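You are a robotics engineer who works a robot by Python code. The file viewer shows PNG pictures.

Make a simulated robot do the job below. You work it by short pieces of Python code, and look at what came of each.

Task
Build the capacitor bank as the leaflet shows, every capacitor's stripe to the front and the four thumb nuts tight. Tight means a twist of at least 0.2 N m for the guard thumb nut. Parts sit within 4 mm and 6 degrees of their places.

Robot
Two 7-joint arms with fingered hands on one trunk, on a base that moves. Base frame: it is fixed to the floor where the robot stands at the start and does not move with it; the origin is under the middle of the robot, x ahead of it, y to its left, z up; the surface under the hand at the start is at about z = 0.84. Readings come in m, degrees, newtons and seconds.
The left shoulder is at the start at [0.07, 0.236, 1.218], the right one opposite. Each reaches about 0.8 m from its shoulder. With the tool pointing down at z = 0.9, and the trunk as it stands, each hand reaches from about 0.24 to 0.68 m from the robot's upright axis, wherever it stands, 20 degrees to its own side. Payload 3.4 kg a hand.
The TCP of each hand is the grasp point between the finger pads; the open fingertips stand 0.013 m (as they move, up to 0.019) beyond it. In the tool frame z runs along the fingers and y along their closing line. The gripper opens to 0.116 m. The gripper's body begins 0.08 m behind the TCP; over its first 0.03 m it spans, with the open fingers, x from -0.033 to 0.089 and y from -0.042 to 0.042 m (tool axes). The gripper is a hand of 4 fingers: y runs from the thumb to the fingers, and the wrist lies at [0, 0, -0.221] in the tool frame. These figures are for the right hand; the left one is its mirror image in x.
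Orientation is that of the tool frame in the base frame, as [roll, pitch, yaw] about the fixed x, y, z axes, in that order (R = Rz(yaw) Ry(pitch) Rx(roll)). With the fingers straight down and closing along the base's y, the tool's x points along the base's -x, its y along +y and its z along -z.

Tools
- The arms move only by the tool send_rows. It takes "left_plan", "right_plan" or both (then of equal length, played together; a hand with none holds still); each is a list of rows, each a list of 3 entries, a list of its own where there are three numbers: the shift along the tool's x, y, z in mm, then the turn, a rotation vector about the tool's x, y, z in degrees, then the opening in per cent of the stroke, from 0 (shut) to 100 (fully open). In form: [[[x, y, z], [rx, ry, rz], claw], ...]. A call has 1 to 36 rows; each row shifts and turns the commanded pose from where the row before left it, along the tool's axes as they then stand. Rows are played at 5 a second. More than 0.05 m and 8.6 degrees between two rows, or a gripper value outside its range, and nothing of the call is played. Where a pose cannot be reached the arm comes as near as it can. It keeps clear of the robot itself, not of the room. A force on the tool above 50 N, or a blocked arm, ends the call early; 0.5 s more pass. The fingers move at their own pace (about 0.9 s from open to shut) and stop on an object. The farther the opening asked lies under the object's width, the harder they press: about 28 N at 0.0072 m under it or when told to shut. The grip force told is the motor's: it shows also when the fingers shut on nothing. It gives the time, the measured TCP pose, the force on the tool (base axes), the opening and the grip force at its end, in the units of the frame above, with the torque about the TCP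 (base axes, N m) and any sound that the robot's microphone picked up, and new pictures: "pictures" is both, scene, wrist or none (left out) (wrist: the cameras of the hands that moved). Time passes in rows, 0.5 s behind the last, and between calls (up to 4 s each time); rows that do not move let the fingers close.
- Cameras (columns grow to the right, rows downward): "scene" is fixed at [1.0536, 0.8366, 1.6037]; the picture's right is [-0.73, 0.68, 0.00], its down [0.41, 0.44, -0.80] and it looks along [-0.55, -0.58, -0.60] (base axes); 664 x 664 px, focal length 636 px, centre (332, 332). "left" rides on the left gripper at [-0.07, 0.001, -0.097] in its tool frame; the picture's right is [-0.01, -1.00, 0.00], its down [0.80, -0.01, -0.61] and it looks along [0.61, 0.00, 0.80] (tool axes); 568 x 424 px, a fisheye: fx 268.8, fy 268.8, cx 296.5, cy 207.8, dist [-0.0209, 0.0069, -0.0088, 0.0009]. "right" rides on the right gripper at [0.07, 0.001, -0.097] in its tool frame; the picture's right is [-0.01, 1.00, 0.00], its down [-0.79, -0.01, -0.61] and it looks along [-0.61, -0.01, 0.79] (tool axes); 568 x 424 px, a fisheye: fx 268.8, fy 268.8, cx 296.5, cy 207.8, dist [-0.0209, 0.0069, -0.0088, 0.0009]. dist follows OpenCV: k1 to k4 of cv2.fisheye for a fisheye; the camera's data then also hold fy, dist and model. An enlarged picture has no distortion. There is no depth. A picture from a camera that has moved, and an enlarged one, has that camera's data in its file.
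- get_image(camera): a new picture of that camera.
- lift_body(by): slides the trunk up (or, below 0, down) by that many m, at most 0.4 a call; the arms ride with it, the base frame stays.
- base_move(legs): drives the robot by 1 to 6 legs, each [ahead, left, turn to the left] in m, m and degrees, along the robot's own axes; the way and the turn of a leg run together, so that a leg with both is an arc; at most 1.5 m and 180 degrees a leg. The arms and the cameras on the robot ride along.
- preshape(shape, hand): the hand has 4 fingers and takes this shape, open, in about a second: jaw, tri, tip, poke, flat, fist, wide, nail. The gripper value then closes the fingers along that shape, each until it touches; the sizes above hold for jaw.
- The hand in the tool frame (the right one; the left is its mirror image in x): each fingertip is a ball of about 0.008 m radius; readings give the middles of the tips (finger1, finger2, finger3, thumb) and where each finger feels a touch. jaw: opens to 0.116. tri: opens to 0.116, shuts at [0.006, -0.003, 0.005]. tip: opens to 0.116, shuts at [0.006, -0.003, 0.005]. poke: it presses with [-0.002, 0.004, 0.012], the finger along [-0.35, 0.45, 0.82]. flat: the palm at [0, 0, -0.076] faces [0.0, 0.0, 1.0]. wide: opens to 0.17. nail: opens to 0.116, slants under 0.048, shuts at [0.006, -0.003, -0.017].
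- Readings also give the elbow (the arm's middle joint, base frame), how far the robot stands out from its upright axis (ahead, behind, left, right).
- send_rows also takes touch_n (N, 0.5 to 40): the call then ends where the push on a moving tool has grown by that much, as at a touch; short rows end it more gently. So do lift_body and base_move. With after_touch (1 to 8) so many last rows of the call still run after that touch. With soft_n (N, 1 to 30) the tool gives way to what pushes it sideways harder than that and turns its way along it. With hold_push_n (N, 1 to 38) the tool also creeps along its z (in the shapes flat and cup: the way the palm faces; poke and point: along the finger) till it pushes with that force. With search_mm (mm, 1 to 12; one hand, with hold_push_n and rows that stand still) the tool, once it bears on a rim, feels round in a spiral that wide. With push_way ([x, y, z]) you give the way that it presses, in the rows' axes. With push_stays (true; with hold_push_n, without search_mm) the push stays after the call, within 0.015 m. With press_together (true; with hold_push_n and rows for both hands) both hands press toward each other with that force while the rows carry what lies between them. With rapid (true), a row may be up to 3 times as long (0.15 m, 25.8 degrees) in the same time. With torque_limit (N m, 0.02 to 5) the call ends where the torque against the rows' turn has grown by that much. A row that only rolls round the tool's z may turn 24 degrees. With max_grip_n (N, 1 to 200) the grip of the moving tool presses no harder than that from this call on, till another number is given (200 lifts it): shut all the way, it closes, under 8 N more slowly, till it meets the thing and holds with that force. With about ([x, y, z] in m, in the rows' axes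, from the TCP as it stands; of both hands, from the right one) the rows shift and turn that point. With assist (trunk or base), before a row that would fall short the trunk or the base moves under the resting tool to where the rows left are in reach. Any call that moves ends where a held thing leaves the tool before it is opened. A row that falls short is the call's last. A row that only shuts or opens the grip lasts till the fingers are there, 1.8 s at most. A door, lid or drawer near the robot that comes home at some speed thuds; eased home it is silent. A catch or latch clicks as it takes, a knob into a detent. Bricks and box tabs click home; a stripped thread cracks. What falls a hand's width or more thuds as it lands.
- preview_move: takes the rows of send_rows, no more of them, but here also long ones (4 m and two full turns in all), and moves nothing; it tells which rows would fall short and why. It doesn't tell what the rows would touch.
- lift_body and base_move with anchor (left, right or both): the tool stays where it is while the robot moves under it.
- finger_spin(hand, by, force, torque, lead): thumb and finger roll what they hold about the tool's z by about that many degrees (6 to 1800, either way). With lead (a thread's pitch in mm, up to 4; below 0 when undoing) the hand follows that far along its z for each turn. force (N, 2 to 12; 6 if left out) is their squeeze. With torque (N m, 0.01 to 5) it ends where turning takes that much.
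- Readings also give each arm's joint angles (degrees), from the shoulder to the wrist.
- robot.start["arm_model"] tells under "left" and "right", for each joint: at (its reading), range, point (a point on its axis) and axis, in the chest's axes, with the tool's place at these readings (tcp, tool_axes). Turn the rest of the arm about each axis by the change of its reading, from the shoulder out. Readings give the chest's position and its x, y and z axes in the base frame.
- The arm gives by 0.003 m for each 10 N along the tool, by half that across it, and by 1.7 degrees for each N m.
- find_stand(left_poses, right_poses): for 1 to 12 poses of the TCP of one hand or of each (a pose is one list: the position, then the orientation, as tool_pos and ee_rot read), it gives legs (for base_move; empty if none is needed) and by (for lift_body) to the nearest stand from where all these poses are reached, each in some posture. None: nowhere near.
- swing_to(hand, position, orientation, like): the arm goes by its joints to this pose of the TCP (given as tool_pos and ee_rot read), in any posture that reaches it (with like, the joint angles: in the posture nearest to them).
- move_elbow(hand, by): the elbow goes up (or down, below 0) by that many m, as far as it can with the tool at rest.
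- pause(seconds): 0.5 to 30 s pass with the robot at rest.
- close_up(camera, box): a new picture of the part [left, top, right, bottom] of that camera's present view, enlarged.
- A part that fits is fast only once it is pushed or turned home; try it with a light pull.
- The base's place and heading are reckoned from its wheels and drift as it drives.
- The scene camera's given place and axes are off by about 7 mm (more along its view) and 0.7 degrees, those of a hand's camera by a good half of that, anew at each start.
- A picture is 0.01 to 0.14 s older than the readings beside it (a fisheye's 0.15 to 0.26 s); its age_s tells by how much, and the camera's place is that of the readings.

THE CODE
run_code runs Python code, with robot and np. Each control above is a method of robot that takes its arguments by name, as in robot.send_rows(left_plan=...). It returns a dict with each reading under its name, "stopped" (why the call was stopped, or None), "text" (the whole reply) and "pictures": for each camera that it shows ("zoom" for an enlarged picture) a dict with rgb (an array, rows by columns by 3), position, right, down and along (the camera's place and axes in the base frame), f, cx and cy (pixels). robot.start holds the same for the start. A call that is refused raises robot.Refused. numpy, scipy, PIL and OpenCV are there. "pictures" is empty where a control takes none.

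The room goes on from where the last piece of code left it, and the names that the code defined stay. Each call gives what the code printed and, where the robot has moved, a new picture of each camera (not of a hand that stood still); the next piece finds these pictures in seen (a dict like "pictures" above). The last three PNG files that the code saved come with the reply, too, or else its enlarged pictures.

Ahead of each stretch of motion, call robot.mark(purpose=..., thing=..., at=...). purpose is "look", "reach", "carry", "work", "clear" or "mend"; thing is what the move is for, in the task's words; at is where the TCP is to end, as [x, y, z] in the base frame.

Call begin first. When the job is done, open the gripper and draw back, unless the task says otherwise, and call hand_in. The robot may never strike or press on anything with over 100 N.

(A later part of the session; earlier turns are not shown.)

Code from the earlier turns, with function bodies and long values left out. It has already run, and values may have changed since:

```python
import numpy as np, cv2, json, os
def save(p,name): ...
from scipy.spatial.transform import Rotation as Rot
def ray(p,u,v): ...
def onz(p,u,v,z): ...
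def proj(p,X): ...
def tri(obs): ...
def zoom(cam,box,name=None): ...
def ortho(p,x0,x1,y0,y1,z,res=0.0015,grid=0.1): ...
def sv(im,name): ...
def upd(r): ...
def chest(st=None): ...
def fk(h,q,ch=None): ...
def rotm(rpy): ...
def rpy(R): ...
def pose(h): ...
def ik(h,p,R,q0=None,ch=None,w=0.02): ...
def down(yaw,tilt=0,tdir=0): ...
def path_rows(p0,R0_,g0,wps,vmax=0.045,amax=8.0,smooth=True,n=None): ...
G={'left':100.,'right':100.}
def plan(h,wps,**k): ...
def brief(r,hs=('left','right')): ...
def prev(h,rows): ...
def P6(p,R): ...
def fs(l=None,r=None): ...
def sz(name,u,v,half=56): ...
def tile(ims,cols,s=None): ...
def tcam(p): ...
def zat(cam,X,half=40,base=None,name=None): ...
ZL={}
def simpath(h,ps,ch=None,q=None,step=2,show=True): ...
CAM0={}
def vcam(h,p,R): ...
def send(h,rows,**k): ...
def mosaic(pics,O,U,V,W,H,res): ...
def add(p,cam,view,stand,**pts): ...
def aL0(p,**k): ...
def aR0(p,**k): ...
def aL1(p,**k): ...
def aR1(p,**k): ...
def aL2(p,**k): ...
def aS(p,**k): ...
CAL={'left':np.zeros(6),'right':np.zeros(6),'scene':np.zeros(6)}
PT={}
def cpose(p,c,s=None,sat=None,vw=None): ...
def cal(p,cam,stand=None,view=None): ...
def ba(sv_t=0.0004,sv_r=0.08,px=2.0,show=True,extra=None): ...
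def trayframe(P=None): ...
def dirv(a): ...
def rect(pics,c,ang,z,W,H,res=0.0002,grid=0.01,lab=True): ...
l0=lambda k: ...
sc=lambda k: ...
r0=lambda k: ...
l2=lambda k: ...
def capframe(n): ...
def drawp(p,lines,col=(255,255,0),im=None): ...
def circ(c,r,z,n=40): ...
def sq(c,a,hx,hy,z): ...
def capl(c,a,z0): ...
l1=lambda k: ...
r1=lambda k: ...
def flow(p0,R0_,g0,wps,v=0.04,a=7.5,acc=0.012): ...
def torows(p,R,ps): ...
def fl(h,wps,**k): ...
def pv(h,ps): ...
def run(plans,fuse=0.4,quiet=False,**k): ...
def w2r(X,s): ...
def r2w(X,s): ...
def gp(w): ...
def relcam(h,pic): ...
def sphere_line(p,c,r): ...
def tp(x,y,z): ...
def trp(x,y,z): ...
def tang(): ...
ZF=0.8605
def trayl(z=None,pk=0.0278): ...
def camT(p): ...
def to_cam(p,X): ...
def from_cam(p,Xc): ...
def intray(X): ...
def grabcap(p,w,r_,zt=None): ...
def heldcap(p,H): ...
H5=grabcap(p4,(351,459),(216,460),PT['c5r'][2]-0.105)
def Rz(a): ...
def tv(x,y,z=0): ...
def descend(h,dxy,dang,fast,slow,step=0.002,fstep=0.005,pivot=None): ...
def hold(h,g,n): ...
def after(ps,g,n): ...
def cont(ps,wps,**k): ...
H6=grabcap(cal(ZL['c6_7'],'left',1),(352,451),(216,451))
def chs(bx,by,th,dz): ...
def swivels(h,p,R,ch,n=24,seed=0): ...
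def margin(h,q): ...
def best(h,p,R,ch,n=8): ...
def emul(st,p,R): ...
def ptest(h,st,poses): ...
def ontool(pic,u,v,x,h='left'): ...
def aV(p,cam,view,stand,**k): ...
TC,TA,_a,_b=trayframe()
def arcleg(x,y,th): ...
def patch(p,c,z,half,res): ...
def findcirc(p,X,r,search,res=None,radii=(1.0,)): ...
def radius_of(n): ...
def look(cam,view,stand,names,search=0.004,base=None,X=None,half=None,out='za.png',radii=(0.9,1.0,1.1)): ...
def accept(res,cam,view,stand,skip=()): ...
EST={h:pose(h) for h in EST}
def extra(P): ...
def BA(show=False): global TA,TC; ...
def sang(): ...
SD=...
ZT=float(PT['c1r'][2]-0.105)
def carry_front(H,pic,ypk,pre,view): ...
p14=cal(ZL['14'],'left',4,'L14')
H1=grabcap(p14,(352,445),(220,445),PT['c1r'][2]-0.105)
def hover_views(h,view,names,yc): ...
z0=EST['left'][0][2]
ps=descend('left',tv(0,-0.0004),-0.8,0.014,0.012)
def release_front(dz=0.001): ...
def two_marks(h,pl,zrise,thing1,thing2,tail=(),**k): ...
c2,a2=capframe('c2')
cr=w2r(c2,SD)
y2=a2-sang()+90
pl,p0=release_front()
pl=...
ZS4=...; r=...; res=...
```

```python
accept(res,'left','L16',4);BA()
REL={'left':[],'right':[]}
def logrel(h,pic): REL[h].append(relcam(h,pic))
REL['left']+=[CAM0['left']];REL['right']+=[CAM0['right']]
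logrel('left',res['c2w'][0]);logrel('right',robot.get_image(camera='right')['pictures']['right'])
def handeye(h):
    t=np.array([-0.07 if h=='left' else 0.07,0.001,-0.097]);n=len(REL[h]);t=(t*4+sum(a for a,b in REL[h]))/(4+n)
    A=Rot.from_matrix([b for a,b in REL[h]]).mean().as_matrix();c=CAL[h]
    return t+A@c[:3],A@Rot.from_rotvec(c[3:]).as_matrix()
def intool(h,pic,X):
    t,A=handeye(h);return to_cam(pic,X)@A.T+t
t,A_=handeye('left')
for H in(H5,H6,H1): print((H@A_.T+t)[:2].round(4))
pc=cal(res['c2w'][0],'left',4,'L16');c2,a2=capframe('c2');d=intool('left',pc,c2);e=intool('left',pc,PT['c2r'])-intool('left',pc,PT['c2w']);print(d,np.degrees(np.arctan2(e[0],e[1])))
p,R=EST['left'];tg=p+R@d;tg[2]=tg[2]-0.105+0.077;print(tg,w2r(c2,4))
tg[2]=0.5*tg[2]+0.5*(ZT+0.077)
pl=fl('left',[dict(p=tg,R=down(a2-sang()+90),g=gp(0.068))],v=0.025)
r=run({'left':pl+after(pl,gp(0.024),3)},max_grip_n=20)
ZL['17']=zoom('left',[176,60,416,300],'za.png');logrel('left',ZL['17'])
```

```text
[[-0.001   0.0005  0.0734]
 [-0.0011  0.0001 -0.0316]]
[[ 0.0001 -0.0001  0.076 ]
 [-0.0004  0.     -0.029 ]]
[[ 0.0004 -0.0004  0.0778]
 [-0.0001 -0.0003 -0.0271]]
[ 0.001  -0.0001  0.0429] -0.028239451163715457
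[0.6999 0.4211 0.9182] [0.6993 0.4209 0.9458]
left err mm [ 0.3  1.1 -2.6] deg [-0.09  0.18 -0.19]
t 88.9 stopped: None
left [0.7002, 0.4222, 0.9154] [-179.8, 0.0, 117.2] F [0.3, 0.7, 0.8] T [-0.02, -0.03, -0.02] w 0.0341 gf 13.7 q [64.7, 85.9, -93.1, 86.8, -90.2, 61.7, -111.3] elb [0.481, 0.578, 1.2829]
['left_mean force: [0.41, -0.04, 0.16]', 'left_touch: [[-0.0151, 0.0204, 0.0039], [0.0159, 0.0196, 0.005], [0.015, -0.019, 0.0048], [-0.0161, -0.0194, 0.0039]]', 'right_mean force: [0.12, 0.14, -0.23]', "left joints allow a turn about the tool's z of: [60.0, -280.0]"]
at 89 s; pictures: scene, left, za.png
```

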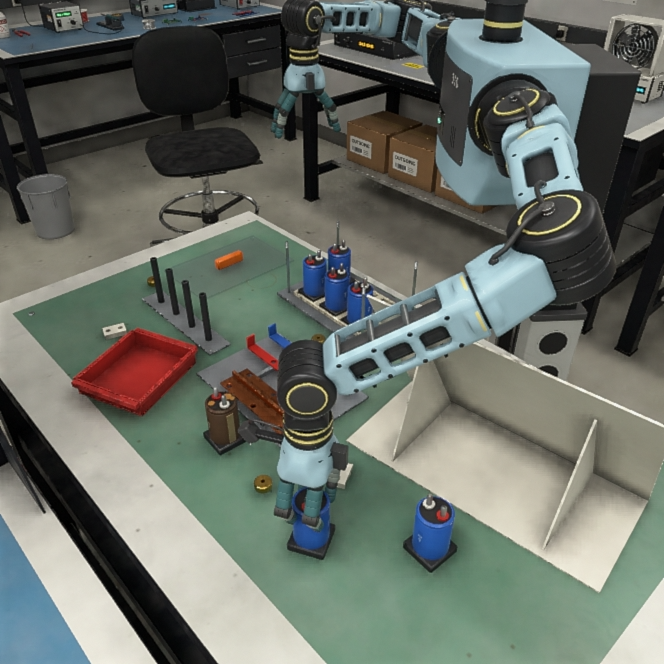

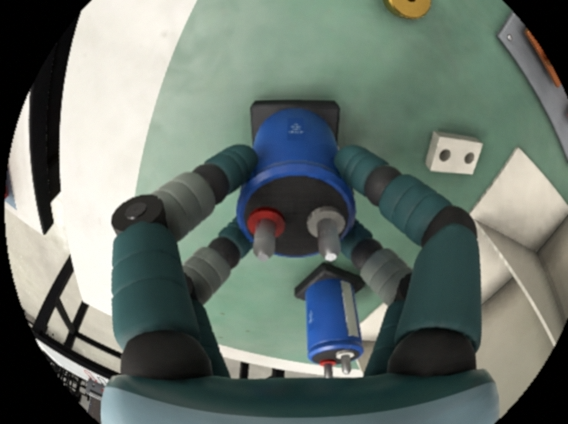

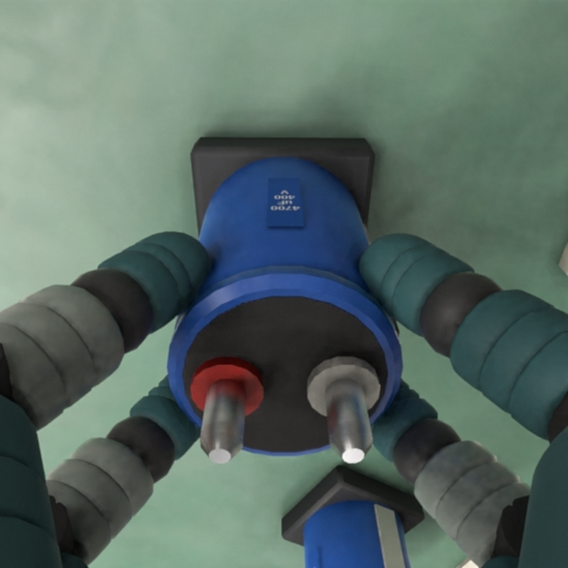

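```python
import functools
_run=run
def run(plans,fuse=0.7,**k): return _run(plans,fuse=fuse,**k)
aV(ZL['17'],'left','L17',4,c2r=(219,456),c2w=(354,456));BA()
p17=cal(ZL['17'],'left',4,'L17');H2=grabcap(p17,(354,456),(219,456),PT['c2r'][2]-0.105)
EST['left']=(0.5*EST['left'][0]+0.5*pose('left')[0],EST['left'][1])
pl=carry_front(H2,p17,0.0,lambda yaw:[dict(p=[0.66,0.27,1.05],R=down(yaw+18),r=0.08),dict(p=trp(0.20,0.02,1.06),R=down(yaw+3),r=0.08)],'L18')
if pv('left',pl):
    robot.mark(purpose='carry',thing='capacitor',at=[float(x) for x in trp(-0.034,0,0.927)])
    r=run({'left':pl})
    PT['FRr']=onz(cal(ZS4,'scene'),326,173,PT['BMr'][2]);PT['FRw']=onz(cal(ZS4,'scene'),377,152,PT['BMr'][2]);aS(ZS4,FRr=(326,173),FRw=(377,152))
    A,res=hover_views('left','L18',['FRr','FRw','BRr','BRw','PFL','PBL'],0);logrel('left',A[0])
    pics=[cal(p,'left',SD) for p in A]
    sv(rect(pics,tp(0,0,0),TA,ZF,0.13,0.16,res=0.00015,grid=0.01),'za.png')
    f,c,a=heldcap(pics[0],H2);print('cam',intray(pics[0]['position']))
```

```text
terminal gap 0.02432 heading 28.05
rel 89.51514617041452 [-0.0009 -0.0011 -0.0752]
25 rows; every row is in reach
left err mm [-0.9 -0.5  1.7] deg [-0.11 -0.09  0.3 ]
t 95.2 stopped: None
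left [0.2188, 0.0524, 0.9567] [179.9, 0.1, 86.9] F [-0.1, -0.2, -2.0] T [-0.01, 0.02, -0.02] w 0.0344 gf 19.9 q [75.7, 4.5, -103.4, 112.5, -109.1, 82.5, -31.8] elb [0.4697, 0.2227, 1.2262]
['left_touch: [[-0.016, 0.0194, 0.0041], [0.0159, 0.0192, 0.0044], [0.0155, -0.0199, 0.0044], [-0.0162, -0.018, 0.0031]]', "left joints allow a turn about the tool's z of: [140.0, -230.0]"]
FRr off mm [-1.6 -0.3] score 1.42 r 2.0
FRw off mm [-1.8 -0.3] score 0.96 r 2.0
BRr off mm [0.4 1.4] score 1.23 r 2.0
BRw off mm [0.4 1.6] score 1.51 r 2.0
PFL off mm [-0.6 -0.2] score 0.55 r 2.2
PBL off mm [ 1.7 -3. ] score 0.1 r 1.8
foot [-35.   -1.3 882.8] tips [-35.4  -1.2 987.8] heading rel tray 0.34
cam [-0.034  -0.0723  1.0509]
at 95 s; pictures: scene, left, zc.png, zb.png, za.png
```

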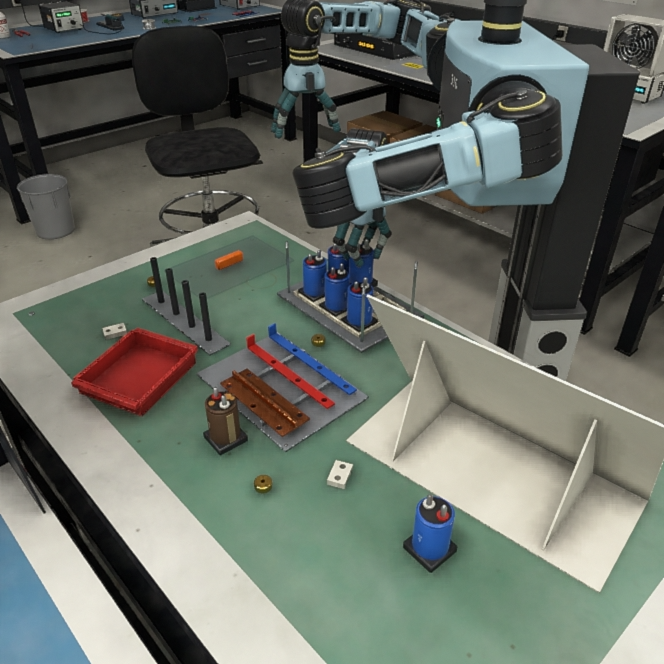

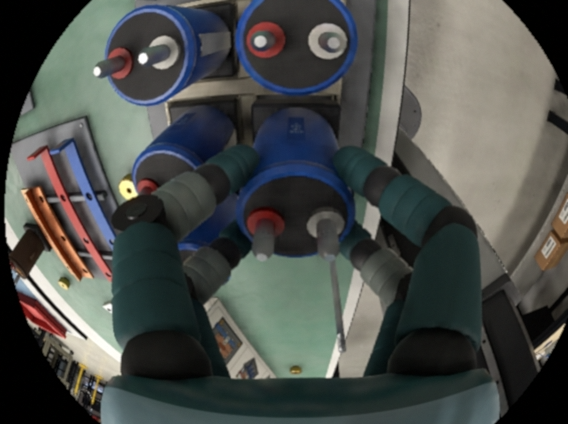

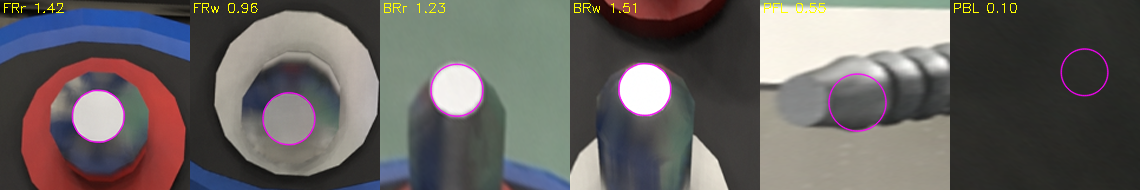

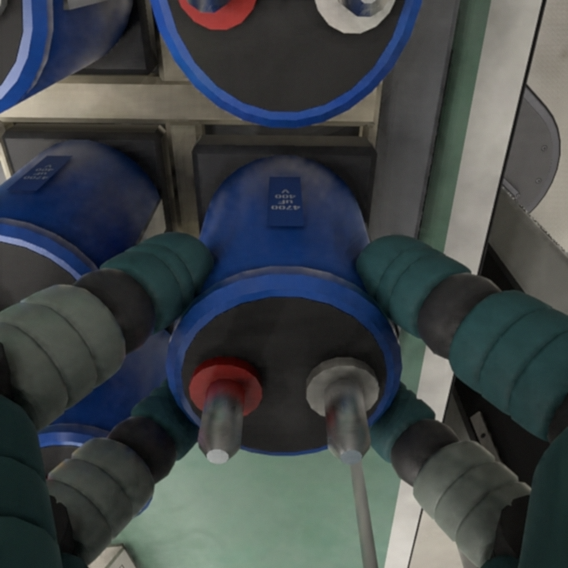

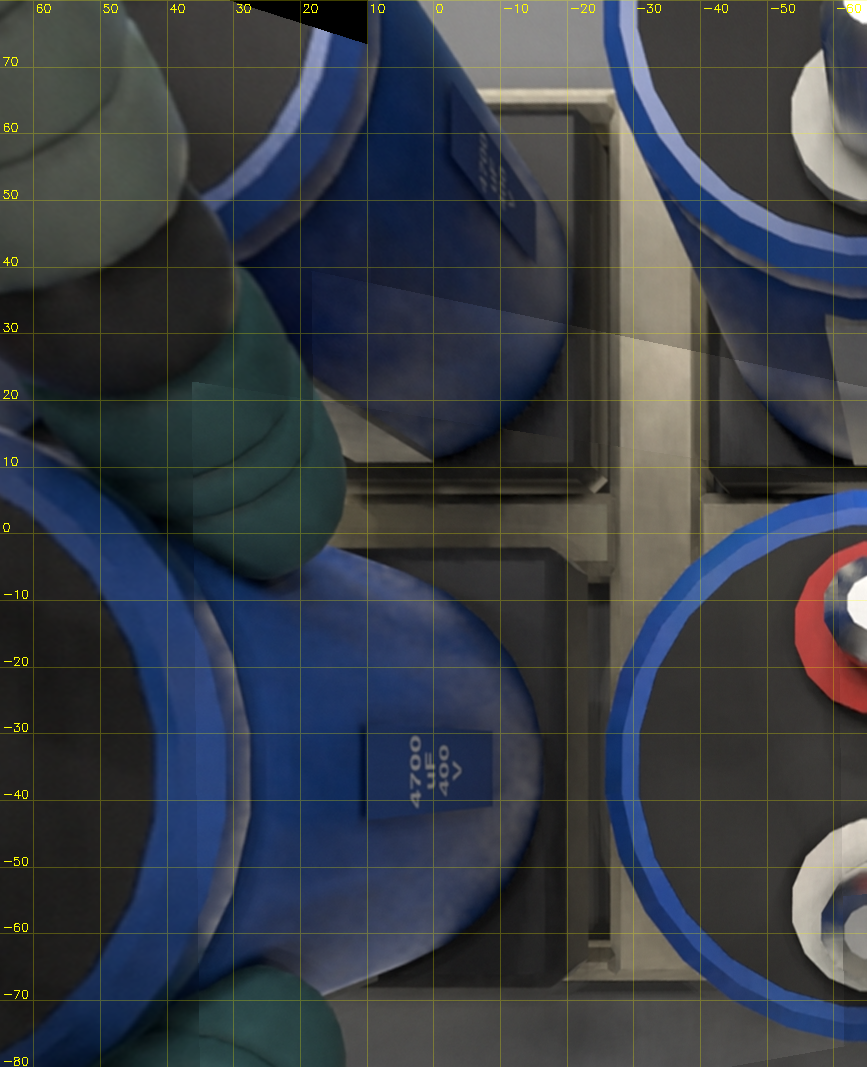

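```python
accept({k:res[k] for k in('FRr','FRw','BRr','BRw')},'left','L18',4)
z0=EST['left'][0][2]
ps=descend('left',tv(0.0007,0.0026),-0.1,0.018,0.013)
r=run({'left':ps},touch_n=5);print('went down',z0-r['left_tool_pos'][2])
zoom('left',[176,60,416,300],'za.png');zoom('right',[250,200,370,320],'zb.png')
```

```text
left err mm [ 0.3 -0.3  2.6] deg [0.07 0.07 0.19]
t 98.3 stopped: stopped in row 11 (left hand): the force on the tool changed by as much as was asked; the commanded pose now lies on the row's line, as far along as the tool got
left [0.2202, 0.0548, 0.9278] [-180.0, 0.0, 86.9] F [0.5, -0.5, -0.5] T [0.04, 0.07, 0.01] w 0.034 gf 20.2 q [73.3, 4.3, -106.8, 110.1, -112.3, 79.6, -32.5] elb [0.4654, 0.2257, 1.2135]
['left_touch: [[-0.0164, 0.0188, 0.0041], [0.0157, 0.0184, 0.0033], [0.016, -0.0194, 0.0032], [-0.0155, -0.0189, 0.003]]', "left joints allow a turn about the tool's z of: [140.0, -240.0]", "stopped in row 11 (left hand): the force on the tool changed by as much as was asked; the commanded pose now lies on the row's line, as far along as the tool got"]
went down 0.028390000000000026
at 98 s; pictures: scene, left, za.png, zb.png
```

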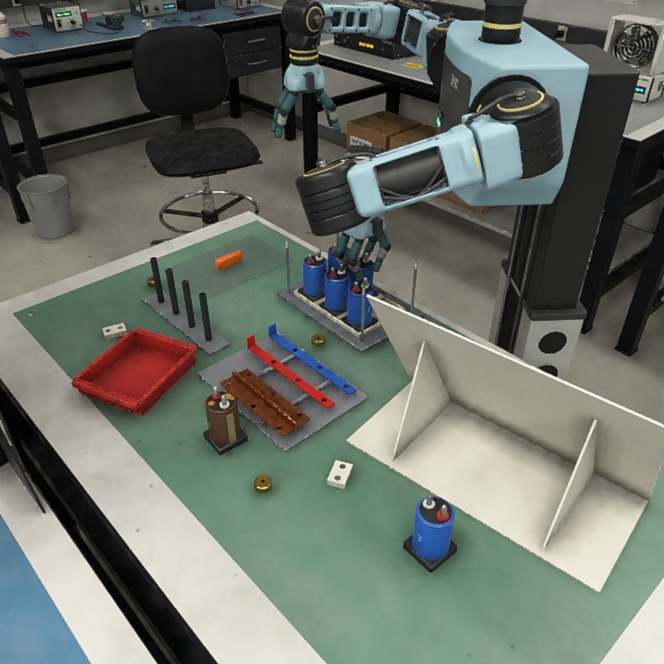

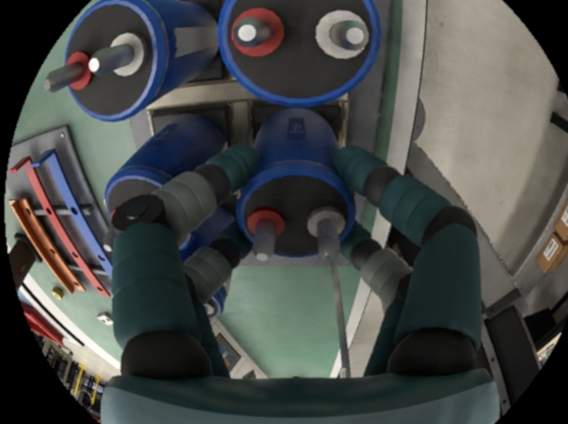

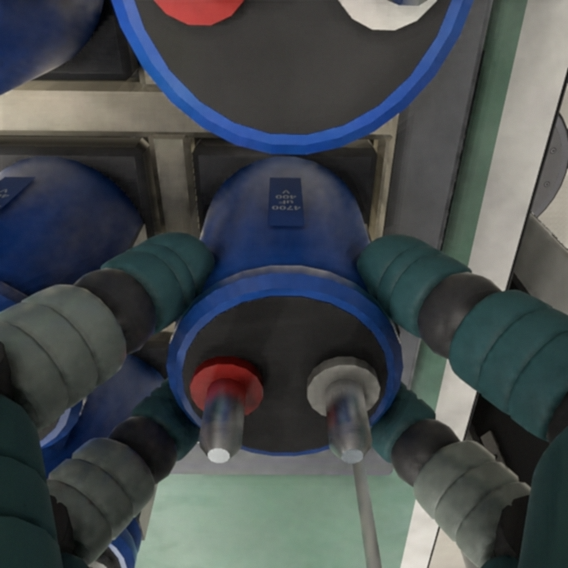

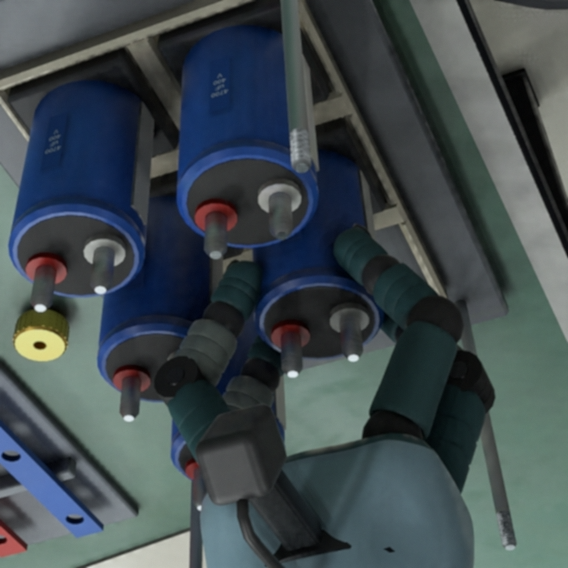

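```python
c3,a3=capframe('c3');cr=w2r(c3,SD);y3=a3-sang()+90
pl,p0=release_front(0.0005)
pl+=cont(pl,[dict(p=p0+[0,0,0.028],g=gp(0.045),r=0.005,v=0.015),dict(p=p0+[0,0,0.11],g=gp(0.055),r=0.04),dict(p=[0.45,0.08,1.06],r=0.08,g=gp(0.07),R=down(100)),dict(p=[0.66,0.28,1.06],R=down(135),r=0.10),dict(p=[cr[0]+0.02,cr[1]-0.04,1.04],R=down(y3-3),g=gp(0.075),r=0.04),dict(p=[cr[0],cr[1],0.99],R=down(y3))])
if pv('left',pl):
    r=two_marks('left',pl,0.05,'capacitor','capacitor')
    res=look('left','L19',4,['c3w','c3r','nutA','b1n','b1f'],search=0.005);logrel('left',res['c3w'][0])
    ZS5=zoom('scene',[290,215,402,327],'zb.png')
```

```text
29 rows; every row is in reach
left err mm [ 3.7 -3.2 -2.6] deg [-0.2   0.01 -0.27]
t 106.7 stopped: None
left [0.5958, 0.5408, 0.9874] [-179.8, 0.0, 175.8] F [-0.1, 0.9, 0.1] T [0.04, 0.0, 0.02] w 0.0734 gf 0.2 q [80.0, 122.1, -101.8, 113.2, -93.0, 69.2, -62.9] elb [0.3403, 0.6658, 1.319]
["left joints allow a turn about the tool's z of: [110.0, -230.0]"]
c3w off mm [2.5 1.5] score 0.82 r 2.0
c3r off mm [2.3 1.3] score 0.54 r 2.0
nutA off mm [1.1 3. ] score 1.35 r 3.0
b1n off mm [2.  2.5] score 1.25 r 5.0
b1f off mm [1.9 2.3] score 1.33 r 5.0
at 107 s; pictures: scene, left, za.png, zb.png
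```

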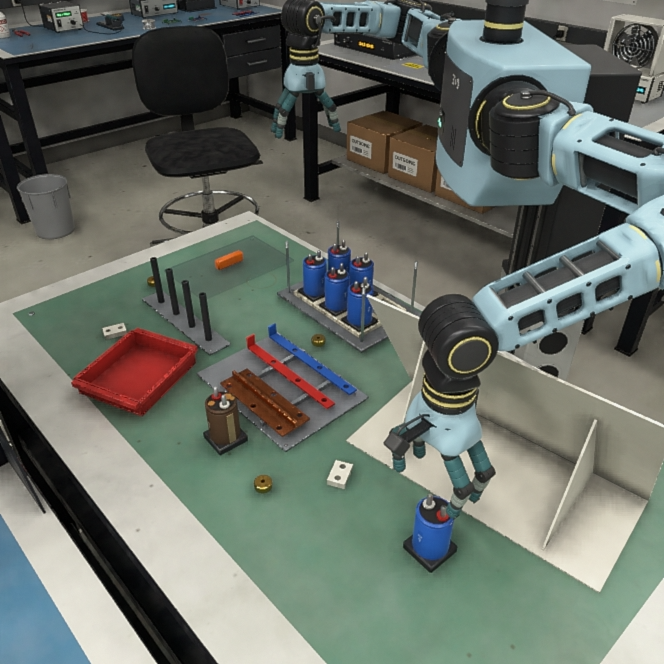

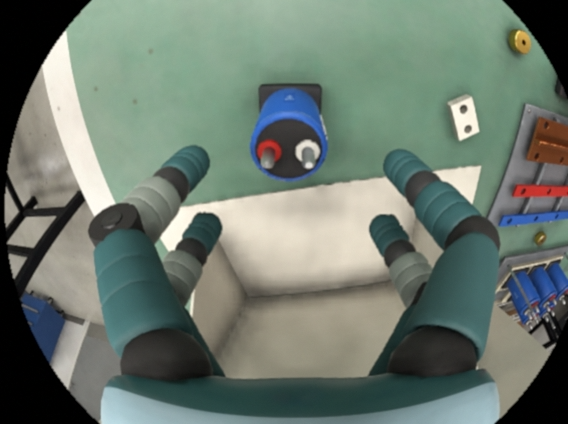

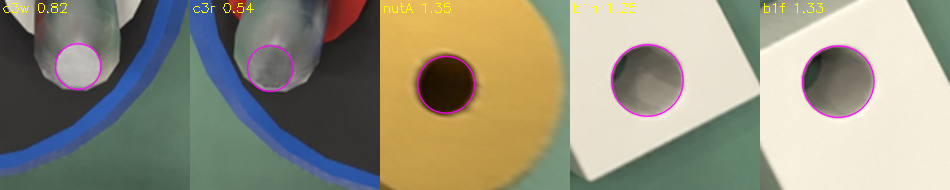

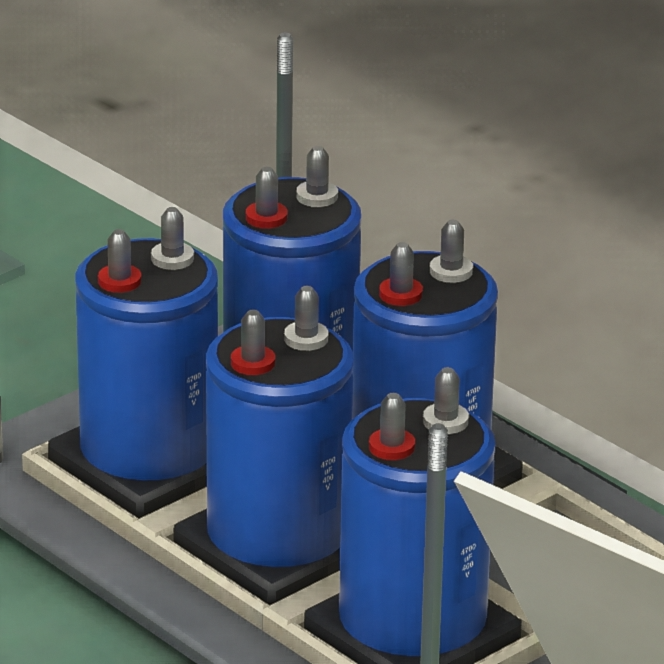

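```python
def run(plans,fuse=0.5,fr=0.2,quiet=False,**k):
    n=max(len(p) for p in plans.values());plans={h:list(p)+[p[-1]]*(n-len(p)) for h,p in plans.items()}
    rows={h:torows(*EST[h],p) for h,p in plans.items()}
    for i in range(0,n,36):
        r=upd(robot.send_rows(**{h+'_plan':rw[i:i+36] for h,rw in rows.items()},**k))
        if r['stopped']: break
    for h,p in plans.items():
        pm,Rm=pose(h);pc,Rc,g=p[-1];f=fuse
        if r['stopped']:
            pts=[EST[h]+(G[h],)]+p;bst=None
            for a,b in zip(pts[:-1],pts[1:]):
                d=b[0]-a[0];s=np.clip((pm-a[0])@d/max(d@d,1e-12),0,1);q=a[0]+s*d;e=np.linalg.norm(pm-q)
                if bst is None or e<=bst[0]: bst=(e,q,a[1]@Rot.from_rotvec(Rot.from_matrix(a[1].T@b[1]).as_rotvec()*s).as_matrix(),b[2])
            _,pc,Rc,g=bst
        G[h]=g;e=pm-pc;er=Rot.from_matrix(Rm@Rc.T).as_rotvec()
        if fuse and (np.linalg.norm(e)>0.008 or np.degrees(np.linalg.norm(er))>1.5): EST[h]=(pm,Rm)
        else: EST[h]=(pc+e*f,Rot.from_rotvec(er*(fr if fuse else 0)).as_matrix()@Rc)
        if not quiet: print(h,'err mm',(e*1000).round(1),'deg',np.degrees(er).round(2))
    if not quiet:
        brief(r,tuple(plans))
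        ex=[l for l in r['text'].split('\n') if l.split(':')[0] not in robot.start and not l.startswith('stopped in')]
        if ex: print(ex)
    return r
accept(res,'left','L19',4)
aS(ZS5,FMr=(402,247),FMw=(453,225));PT['FMr']=onz(cal(ZS5,'scene'),402,247,PT['BMr'][2]);PT['FMw']=onz(cal(ZS5,'scene'),453,225,PT['BMr'][2])
BA()
pc=cal(res['c3w'][0],'left',4,'L19');c3,a3=capframe('c3');d=intool('left',pc,c3);e=intool('left',pc,PT['c3r'])-intool('left',pc,PT['c3w']);da=np.degrees(np.arctan2(e[0],e[1]));print(d,da)
p,R=EST['left'];tg=p+R@d;tg[2]=tg[2]-0.105+0.077;print(tg,w2r(c3,4))
pl=fl('left',[dict(p=tg,R=R@Rz(-da),g=gp(0.068))],v=0.025)
r=run({'left':pl+after(pl,gp(0.024),3)},max_grip_n=20)
ZL['20']=zoom('left',[176,60,416,300],'za.png');logrel('left',ZL['20'])
```

```text
[0.0023 0.0042 0.0407] 0.5087183568716901
[0.5927 0.546  0.9195] [0.5927 0.5445 0.9459]
left err mm [ 0.7  1.  -0.9] deg [ 0.05  0.2  -0.29]
t 109.2 stopped: None
left [0.5934, 0.547, 0.9186] [-179.9, -0.2, 176.1] F [-0.1, 0.5, -0.3] T [0.02, -0.01, -0.04] w 0.0336 gf 14.3 q [79.6, 115.9, -113.6, 107.3, -95.6, 57.1, -61.4] elb [0.3649, 0.6576, 1.3087]
['left_mean force: [0.06, 0.18, 0.48]', 'left_touch: [[-0.0151, 0.0198, 0.0033], [0.0165, 0.0198, 0.0046], [0.0146, -0.0195, 0.0037], [-0.0149, -0.0193, 0.0042]]', 'right_mean force: [-0.04, 0.13, -0.03]', "left joints allow a turn about the tool's z of: [110.0, -230.0]"]
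at 109 s; pictures: scene, left, za.png
```

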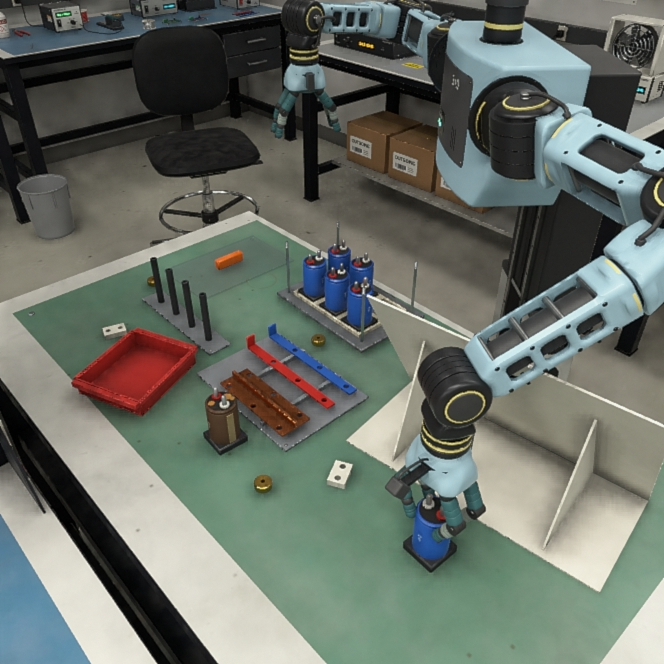

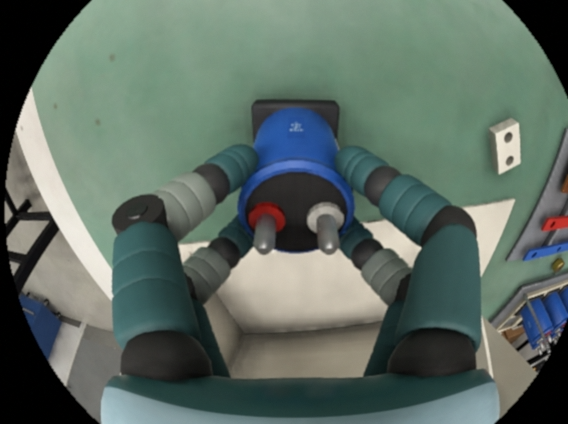

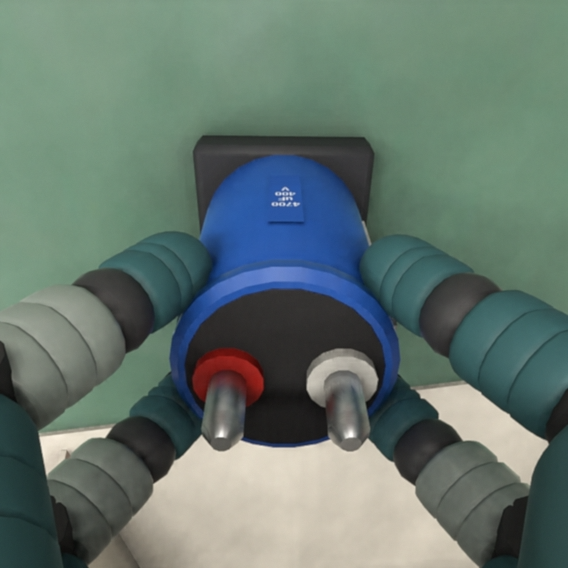

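```python
aV(ZL['20'],'left','L20',4,c3r=(221,444),c3w=(351,444));BA()
p20=cal(ZL['20'],'left',4,'L20');H3=grabcap(p20,(351,444),(221,444),PT['c3r'][2]-0.105)
pl=carry_front(H3,p20,0.07,lambda yaw:[dict(p=[0.66,0.42,1.05],R=down(yaw+70),r=0.06),dict(p=[0.65,0.24,1.06],R=down(yaw+40),r=0.08),dict(p=trp(0.18,0.05,1.065),R=down(yaw+5),r=0.08)],'L21')
if pv('left',pl):
    robot.mark(purpose='carry',thing='capacitor',at=[float(x) for x in trp(-0.034,0.07,0.93)])
    r=run({'left':pl})
    A,res=hover_views('left','L21',['FMr','FMw','BMr','BMw','PFL','PBL'],0.07);logrel('left',A[0])
    pics=[cal(p,'left',SD) for p in A]
    sv(rect(pics,tp(0,0.07,0),TA,ZF,0.13,0.16,res=0.00015,grid=0.01),'za.png')
    f,c,a=heldcap(pics[0],H3);print('cam',intray(pics[0]['position']))
```

```text
terminal gap 0.02395 heading 86.94
rel 89.68102314796919 [-0.0004 -0.002  -0.0782]
27 rows; every row is in reach
left err mm [-1.8 -0.8  0.8] deg [ 0.21  0.09 -0.21]
t 116.1 stopped: None
left [0.2214, 0.1228, 0.9558] [-179.9, -0.2, 86.5] F [0.6, -0.2, -1.4] T [0.01, -0.04, -0.02] w 0.0337 gf 20.2 q [76.3, 12.8, -107.8, 128.1, -113.5, 82.5, -24.2] elb [0.4934, 0.2543, 1.2286]
['left_touch: [[-0.0167, 0.0194, 0.0038], [0.0162, 0.0188, 0.0037], [0.0164, -0.0188, 0.0045], [-0.0161, -0.0189, 0.0029]]', "left joints allow a turn about the tool's z of: [150.0, -220.0]"]
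FMr off mm [-0.5  0.2] score 1.48 r 2.0
FMw off mm [-1.2 -0.2] score 0.9 r 2.0
BMr off mm [1.3 0.9] score 1.22 r 2.0
BMw off mm [0.9 0.9] score 1.48 r 2.0
PFL off mm [-0.2  3.1] score 0.59 r 2.0
PBL off mm [ 0.5 -3.5] score 0.25 r 2.0
foot [-34.7  69.3 879.4] tips [-34.9  69.5 984.4] heading rel tray -0.02
cam [-0.034  -0.0016  1.05  ]
at 116 s; pictures: scene, left, zc.png, zb.png, za.png
```

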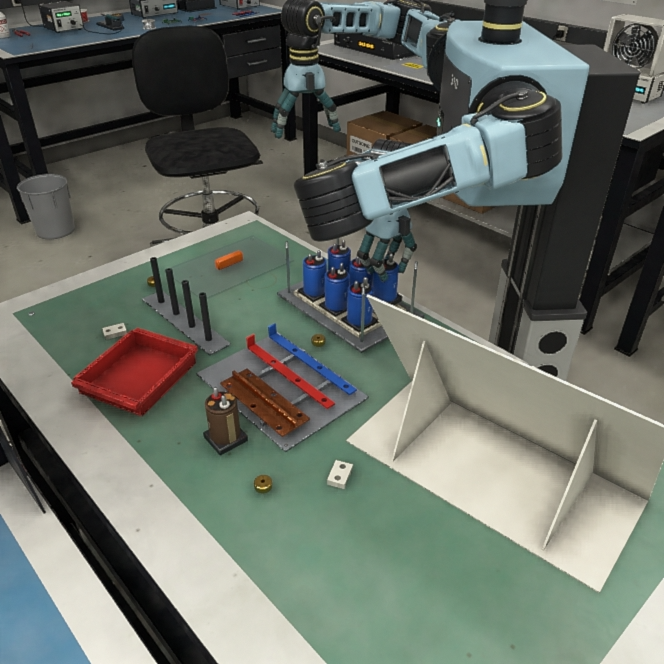

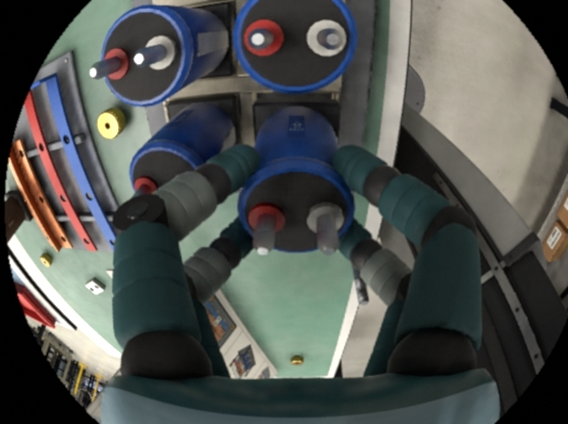

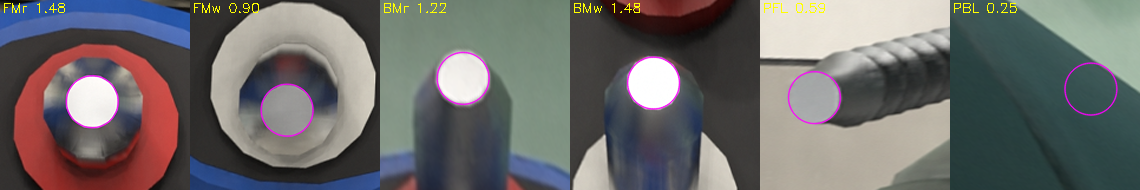

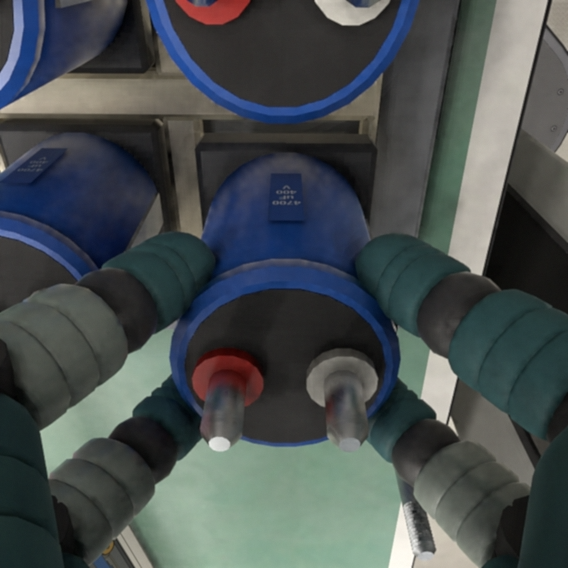

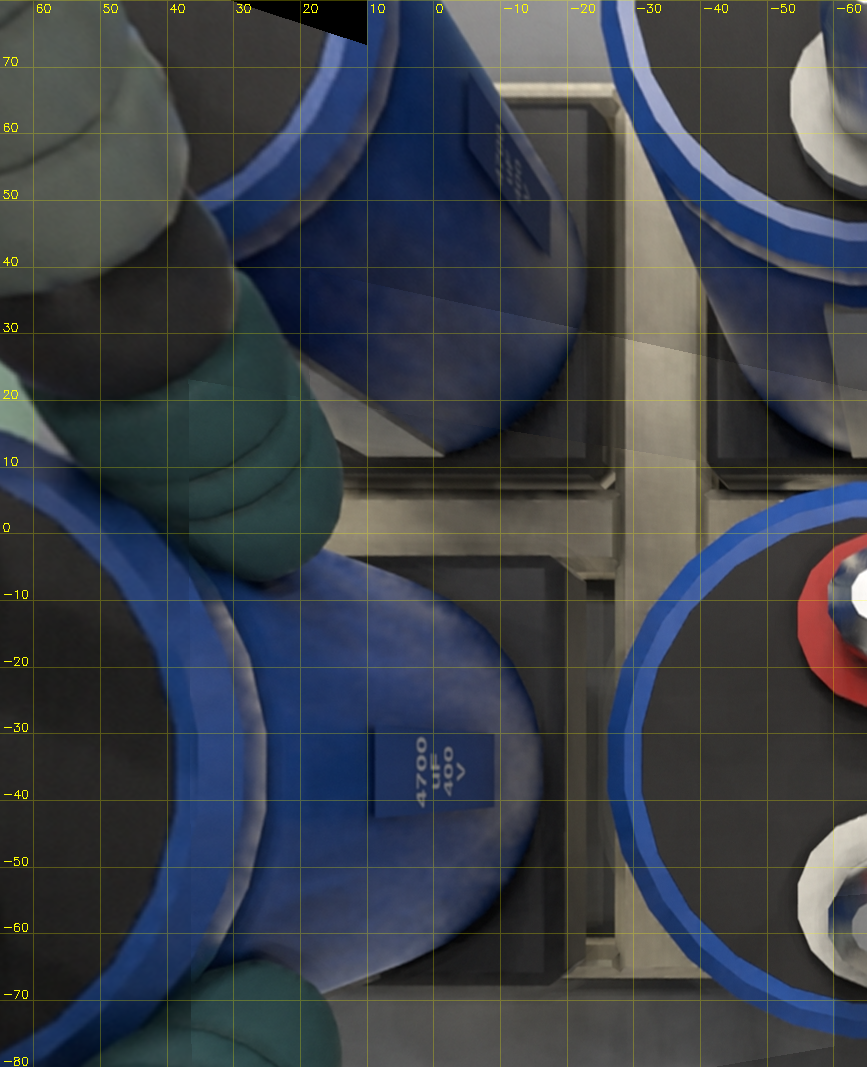

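```python
accept({k:res[k] for k in('FMr','FMw','BMr','BMw','PFL')},'left','L21',4)
z0=EST['left'][0][2]
ps=descend('left',tv(0.0014,0.0007),0.0,0.015,0.012)
r=run({'left':ps},touch_n=5);print('went down',z0-r['left_tool_pos'][2])
zoom('left',[176,60,416,300],'za.png');zoom('scene',[300,220,412,332],'zb.png')
```

```text
left err mm [-0.  -0.2  0. ] deg [ 0.16 -0.03 -0.17]
t 118.9 stopped: stopped in row 9 (left hand): the force on the tool changed by as much as was asked; the commanded pose now lies on the row's line, as far along as the tool got
left [0.2237, 0.1236, 0.9307] [-180.0, -0.2, 86.5] F [-0.1, 1.0, -1.5] T [0.02, -0.02, 0.0] w 0.0336 gf 20.1 q [74.3, 12.7, -111.1, 125.6, -117.0, 80.1, -24.9] elb [0.488, 0.2563, 1.219]
['left_touch: [[-0.0166, 0.0197, 0.0046], [0.0164, 0.0189, 0.0034], [0.0159, -0.0206, 0.0043], [-0.0157, -0.0192, 0.0029]]', "left joints allow a turn about the tool's z of: [160.0, -230.0]"]
went down 0.024700000000000055
at 119 s; pictures: scene, left, za.png, zb.png
```

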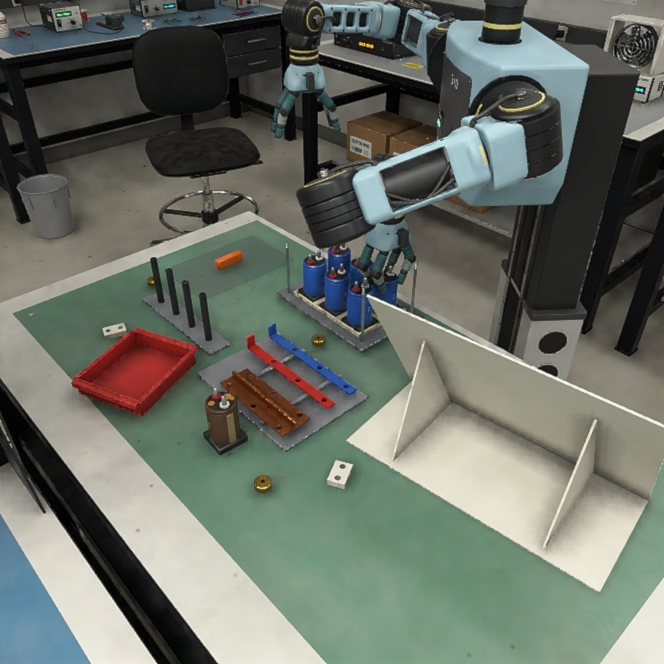

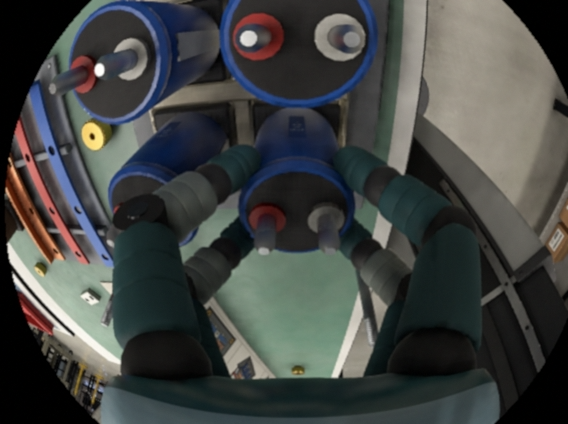

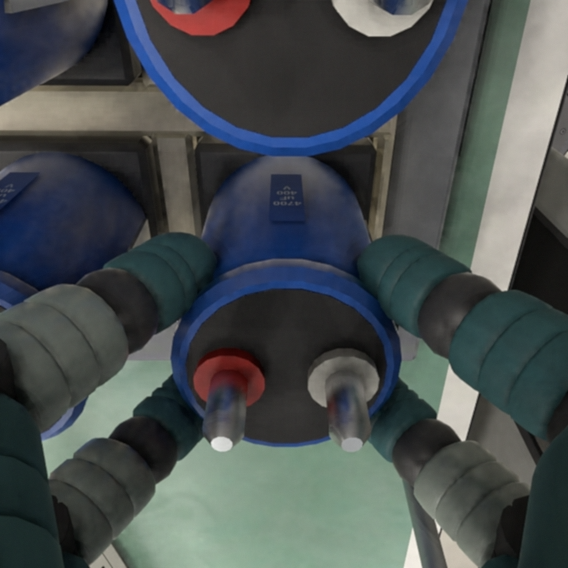

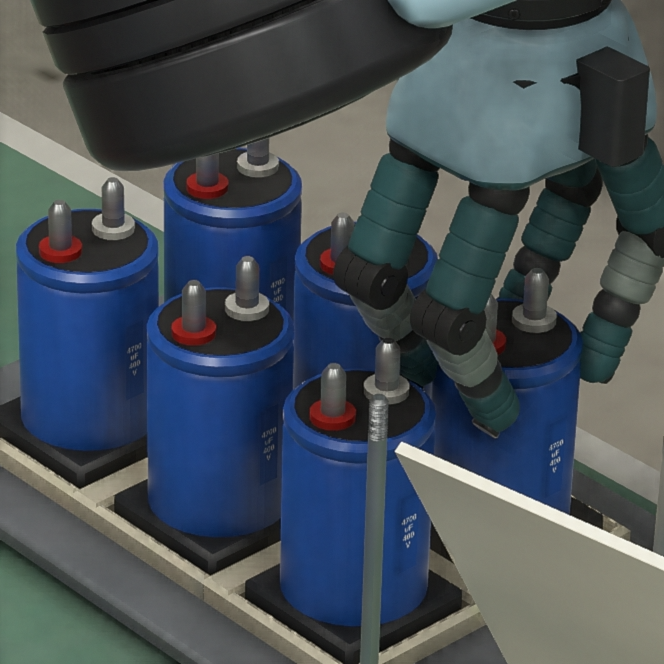

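```python
BA()
zb=PT['CuN1'][2];print('bar top',zb,'table',PT['c3r'][2]-0.105,'placed tips',PT['BMr'][2])
print('rib end',tri([(l0('bars1'),117,250),(sc('bars'),367,545)]))
for n,(k,u,v) in dict(FLc=('bars1',101,121),NLc=('bars1',158,366),FRc=('bars2',304,97),NRc=('bars2',280,366),redFL=('bars3',40,49),redNL=('bars3',57,129),blueFL=('bars3',90,262),blueNL=('bars3',103,329),redtab=('bars4',493,58),redtabN=('bars4',478,139)).items(): print(n,onz(l0(k),u,v,zb))
print('red tab top',tri([(l0('bars4'),522,87),(sc('bars'),76,49)]))
X=tri([(l0('bars1'),117,250),(sc('bars'),367,545)])[0]
print('rib width',onz(l0('bars1'),115,240,X[2])-onz(l0('bars1'),119,261,X[2]))
for n in('CuF1','CuF2','CuN1','CuN2','CuN3','Red1','Red2','Red3','Blue1','Blue2','Blue3'): print(n,PT[n])
for n in[a+b for a in('BL','BM','BR','FM','FR') for b in 'rw']: print(n,(intray(PT[n])*1000).round(1))
zq=zoom('scene',[240,385,320,465],'za.png')
```

```text
bar top 0.8607806574363777 table 0.8408897725328172 placed tips 0.957890860080341
rib end (array([0.5802, 0.259 , 0.8729]), [0.0004, 0.0004])
FLc [0.6095 0.2591 0.8608]
NLc [0.5505 0.2604 0.8608]
FRc [0.6063 0.0845 0.8608]
NRc [0.5469 0.0856 0.8608]
redFL [0.5134 0.2618 0.8608]
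redNL [0.4952 0.2626 0.8608]
blueFL [0.4618 0.2629 0.8608]
blueNL [0.4433 0.264  0.8608]
redtab [0.5083 0.0385 0.8608]
redtabN [0.4904 0.039  0.8608]
red tab top (array([0.5079, 0.0371, 0.8844]), [0.0001, 0.0001])
rib width [ 0.0049 -0.0004  0.    ]
CuF1 [0.602  0.242  0.8607]
CuF2 [0.6005 0.1721 0.8608]
CuN1 [0.558  0.243  0.8608]
CuN2 [0.5565 0.173  0.8608]
CuN3 [0.5549 0.1031 0.8609]
Red1 [0.5036 0.2448 0.8608]
Red2 [0.5022 0.1747 0.8608]
Red3 [0.5008 0.1049 0.8607]
Blue1 [0.4517 0.2459 0.8608]
Blue2 [0.4502 0.1759 0.8608]
Blue3 [0.4487 0.1059 0.8608]
BLr [ 46.4  69.5 957.9]
BLw [ 22.4  69.5 957.9]
BMr [ 46.3   0.5 957.9]
BMw [ 22.3   0.5 957.9]
BRr [ 46.  -69.9 957.8]
BRw [ 22.  -70.  957.9]
FMr [-22.3  -0.1 957.8]
FMw [-46.3  -0.1 957.8]
FRr [-22.2 -70.3 957.7]
FRw [-46.3 -70.1 957.7]
at 119 s; pictures: za.png
```

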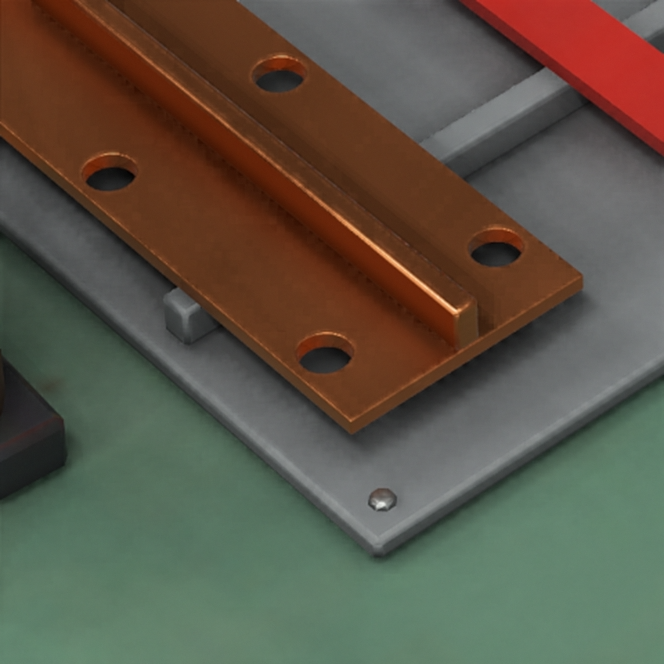

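```python
print('brown',(onz(sc('brown'),278,139,0.946)+onz(sc('brown'),325,187,0.946))/2)
PT['CuF3']=PT['CuN3']+PT['CuF1']-PT['CuN1']
def barframe(a,b): d=PT[a]-PT[b];return np.degrees(np.arctan2(-d[0],d[1]))
cc=(PT['CuF2']+PT['CuN2'])/2;ac=barframe('CuN1','CuN3');print(cc,ac)
cr=w2r(cc,SD);yc=ac-sang()+90
pl,p0=release_front(0.0005)
pl+=cont(pl,[dict(p=p0+[0,0,0.028],g=gp(0.045),r=0.005,v=0.015),dict(p=p0+[0,0,0.095],g=gp(0.048),r=0.03),dict(p=trp(0.10,0.06,1.025),g=gp(0.04),r=0.05),dict(p=[cr[0]-0.01,cr[1],0.99],R=down(yc),g=gp(0.022),r=0.04),dict(p=[cr[0],cr[1],0.915])])
if pv('left',pl):
    r=two_marks('left',pl,0.05,'capacitor','copper bar')
    res=look('left','L22',4,['CuF1','CuF2','CuF3','CuN1','CuN2','CuN3','Red1','Red2','Red3','Blue3'],search=0.005);logrel('left',res['CuN3'][0]);print(r['left_fingertips'])
    ZS6=zoom('scene',[290,220,402,332],'zb.png')
```

```text
brown [0.6698 0.1874 0.946 ]
[0.5785 0.1726 0.8608] -1.2511004039251927
20 rows; every row is in reach
left err mm [ 0.5  2.  -0.9] deg [ 0.1  -0.   -0.06]
t 125.3 stopped: None
left [0.5785, 0.1693, 0.9141] [180.0, -0.1, 88.4] F [0.3, 0.8, 0.4] T [0.0, -0.02, 0.02] w 0.0224 gf 0.0 q [76.6, 55.6, -102.5, 99.7, -102.4, 68.3, -93.9] elb [0.5371, 0.4472, 1.2571]
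["left joints allow a turn about the tool's z of: [80.0, -270.0]"]
CuF1 off mm [ 0.3 -0.1] score 0.44 r 6.05
CuF2 off mm [-0.2 -0.7] score 0.79 r 5.5
CuF3 off mm [-0.2 -1. ] score 1.32 r 5.5
CuN1 off mm [0.3 0.2] score 0.41 r 4.95
CuN2 off mm [-0.4 -1.1] score 0.75 r 4.95
CuN3 off mm [-0.5 -1.1] score 1.17 r 5.5
Red1 off mm [-0.6  0.5] score 0.78 r 4.95
Red2 off mm [-1.1 -0.4] score 1.02 r 5.5
Red3 off mm [-1.2 -1.1] score 1.1 r 5.5
Blue3 off mm [-1.6 -1. ] score 0.99 r 5.5
[[-0.0184, 0.0193, 0.0062], [0.0191, 0.0191, 0.0041], [0.0199, -0.0196, 0.0033], [-0.0182, -0.0184, 0.004]]
at 125 s; pictures: scene, left, za.png, zb.png
```

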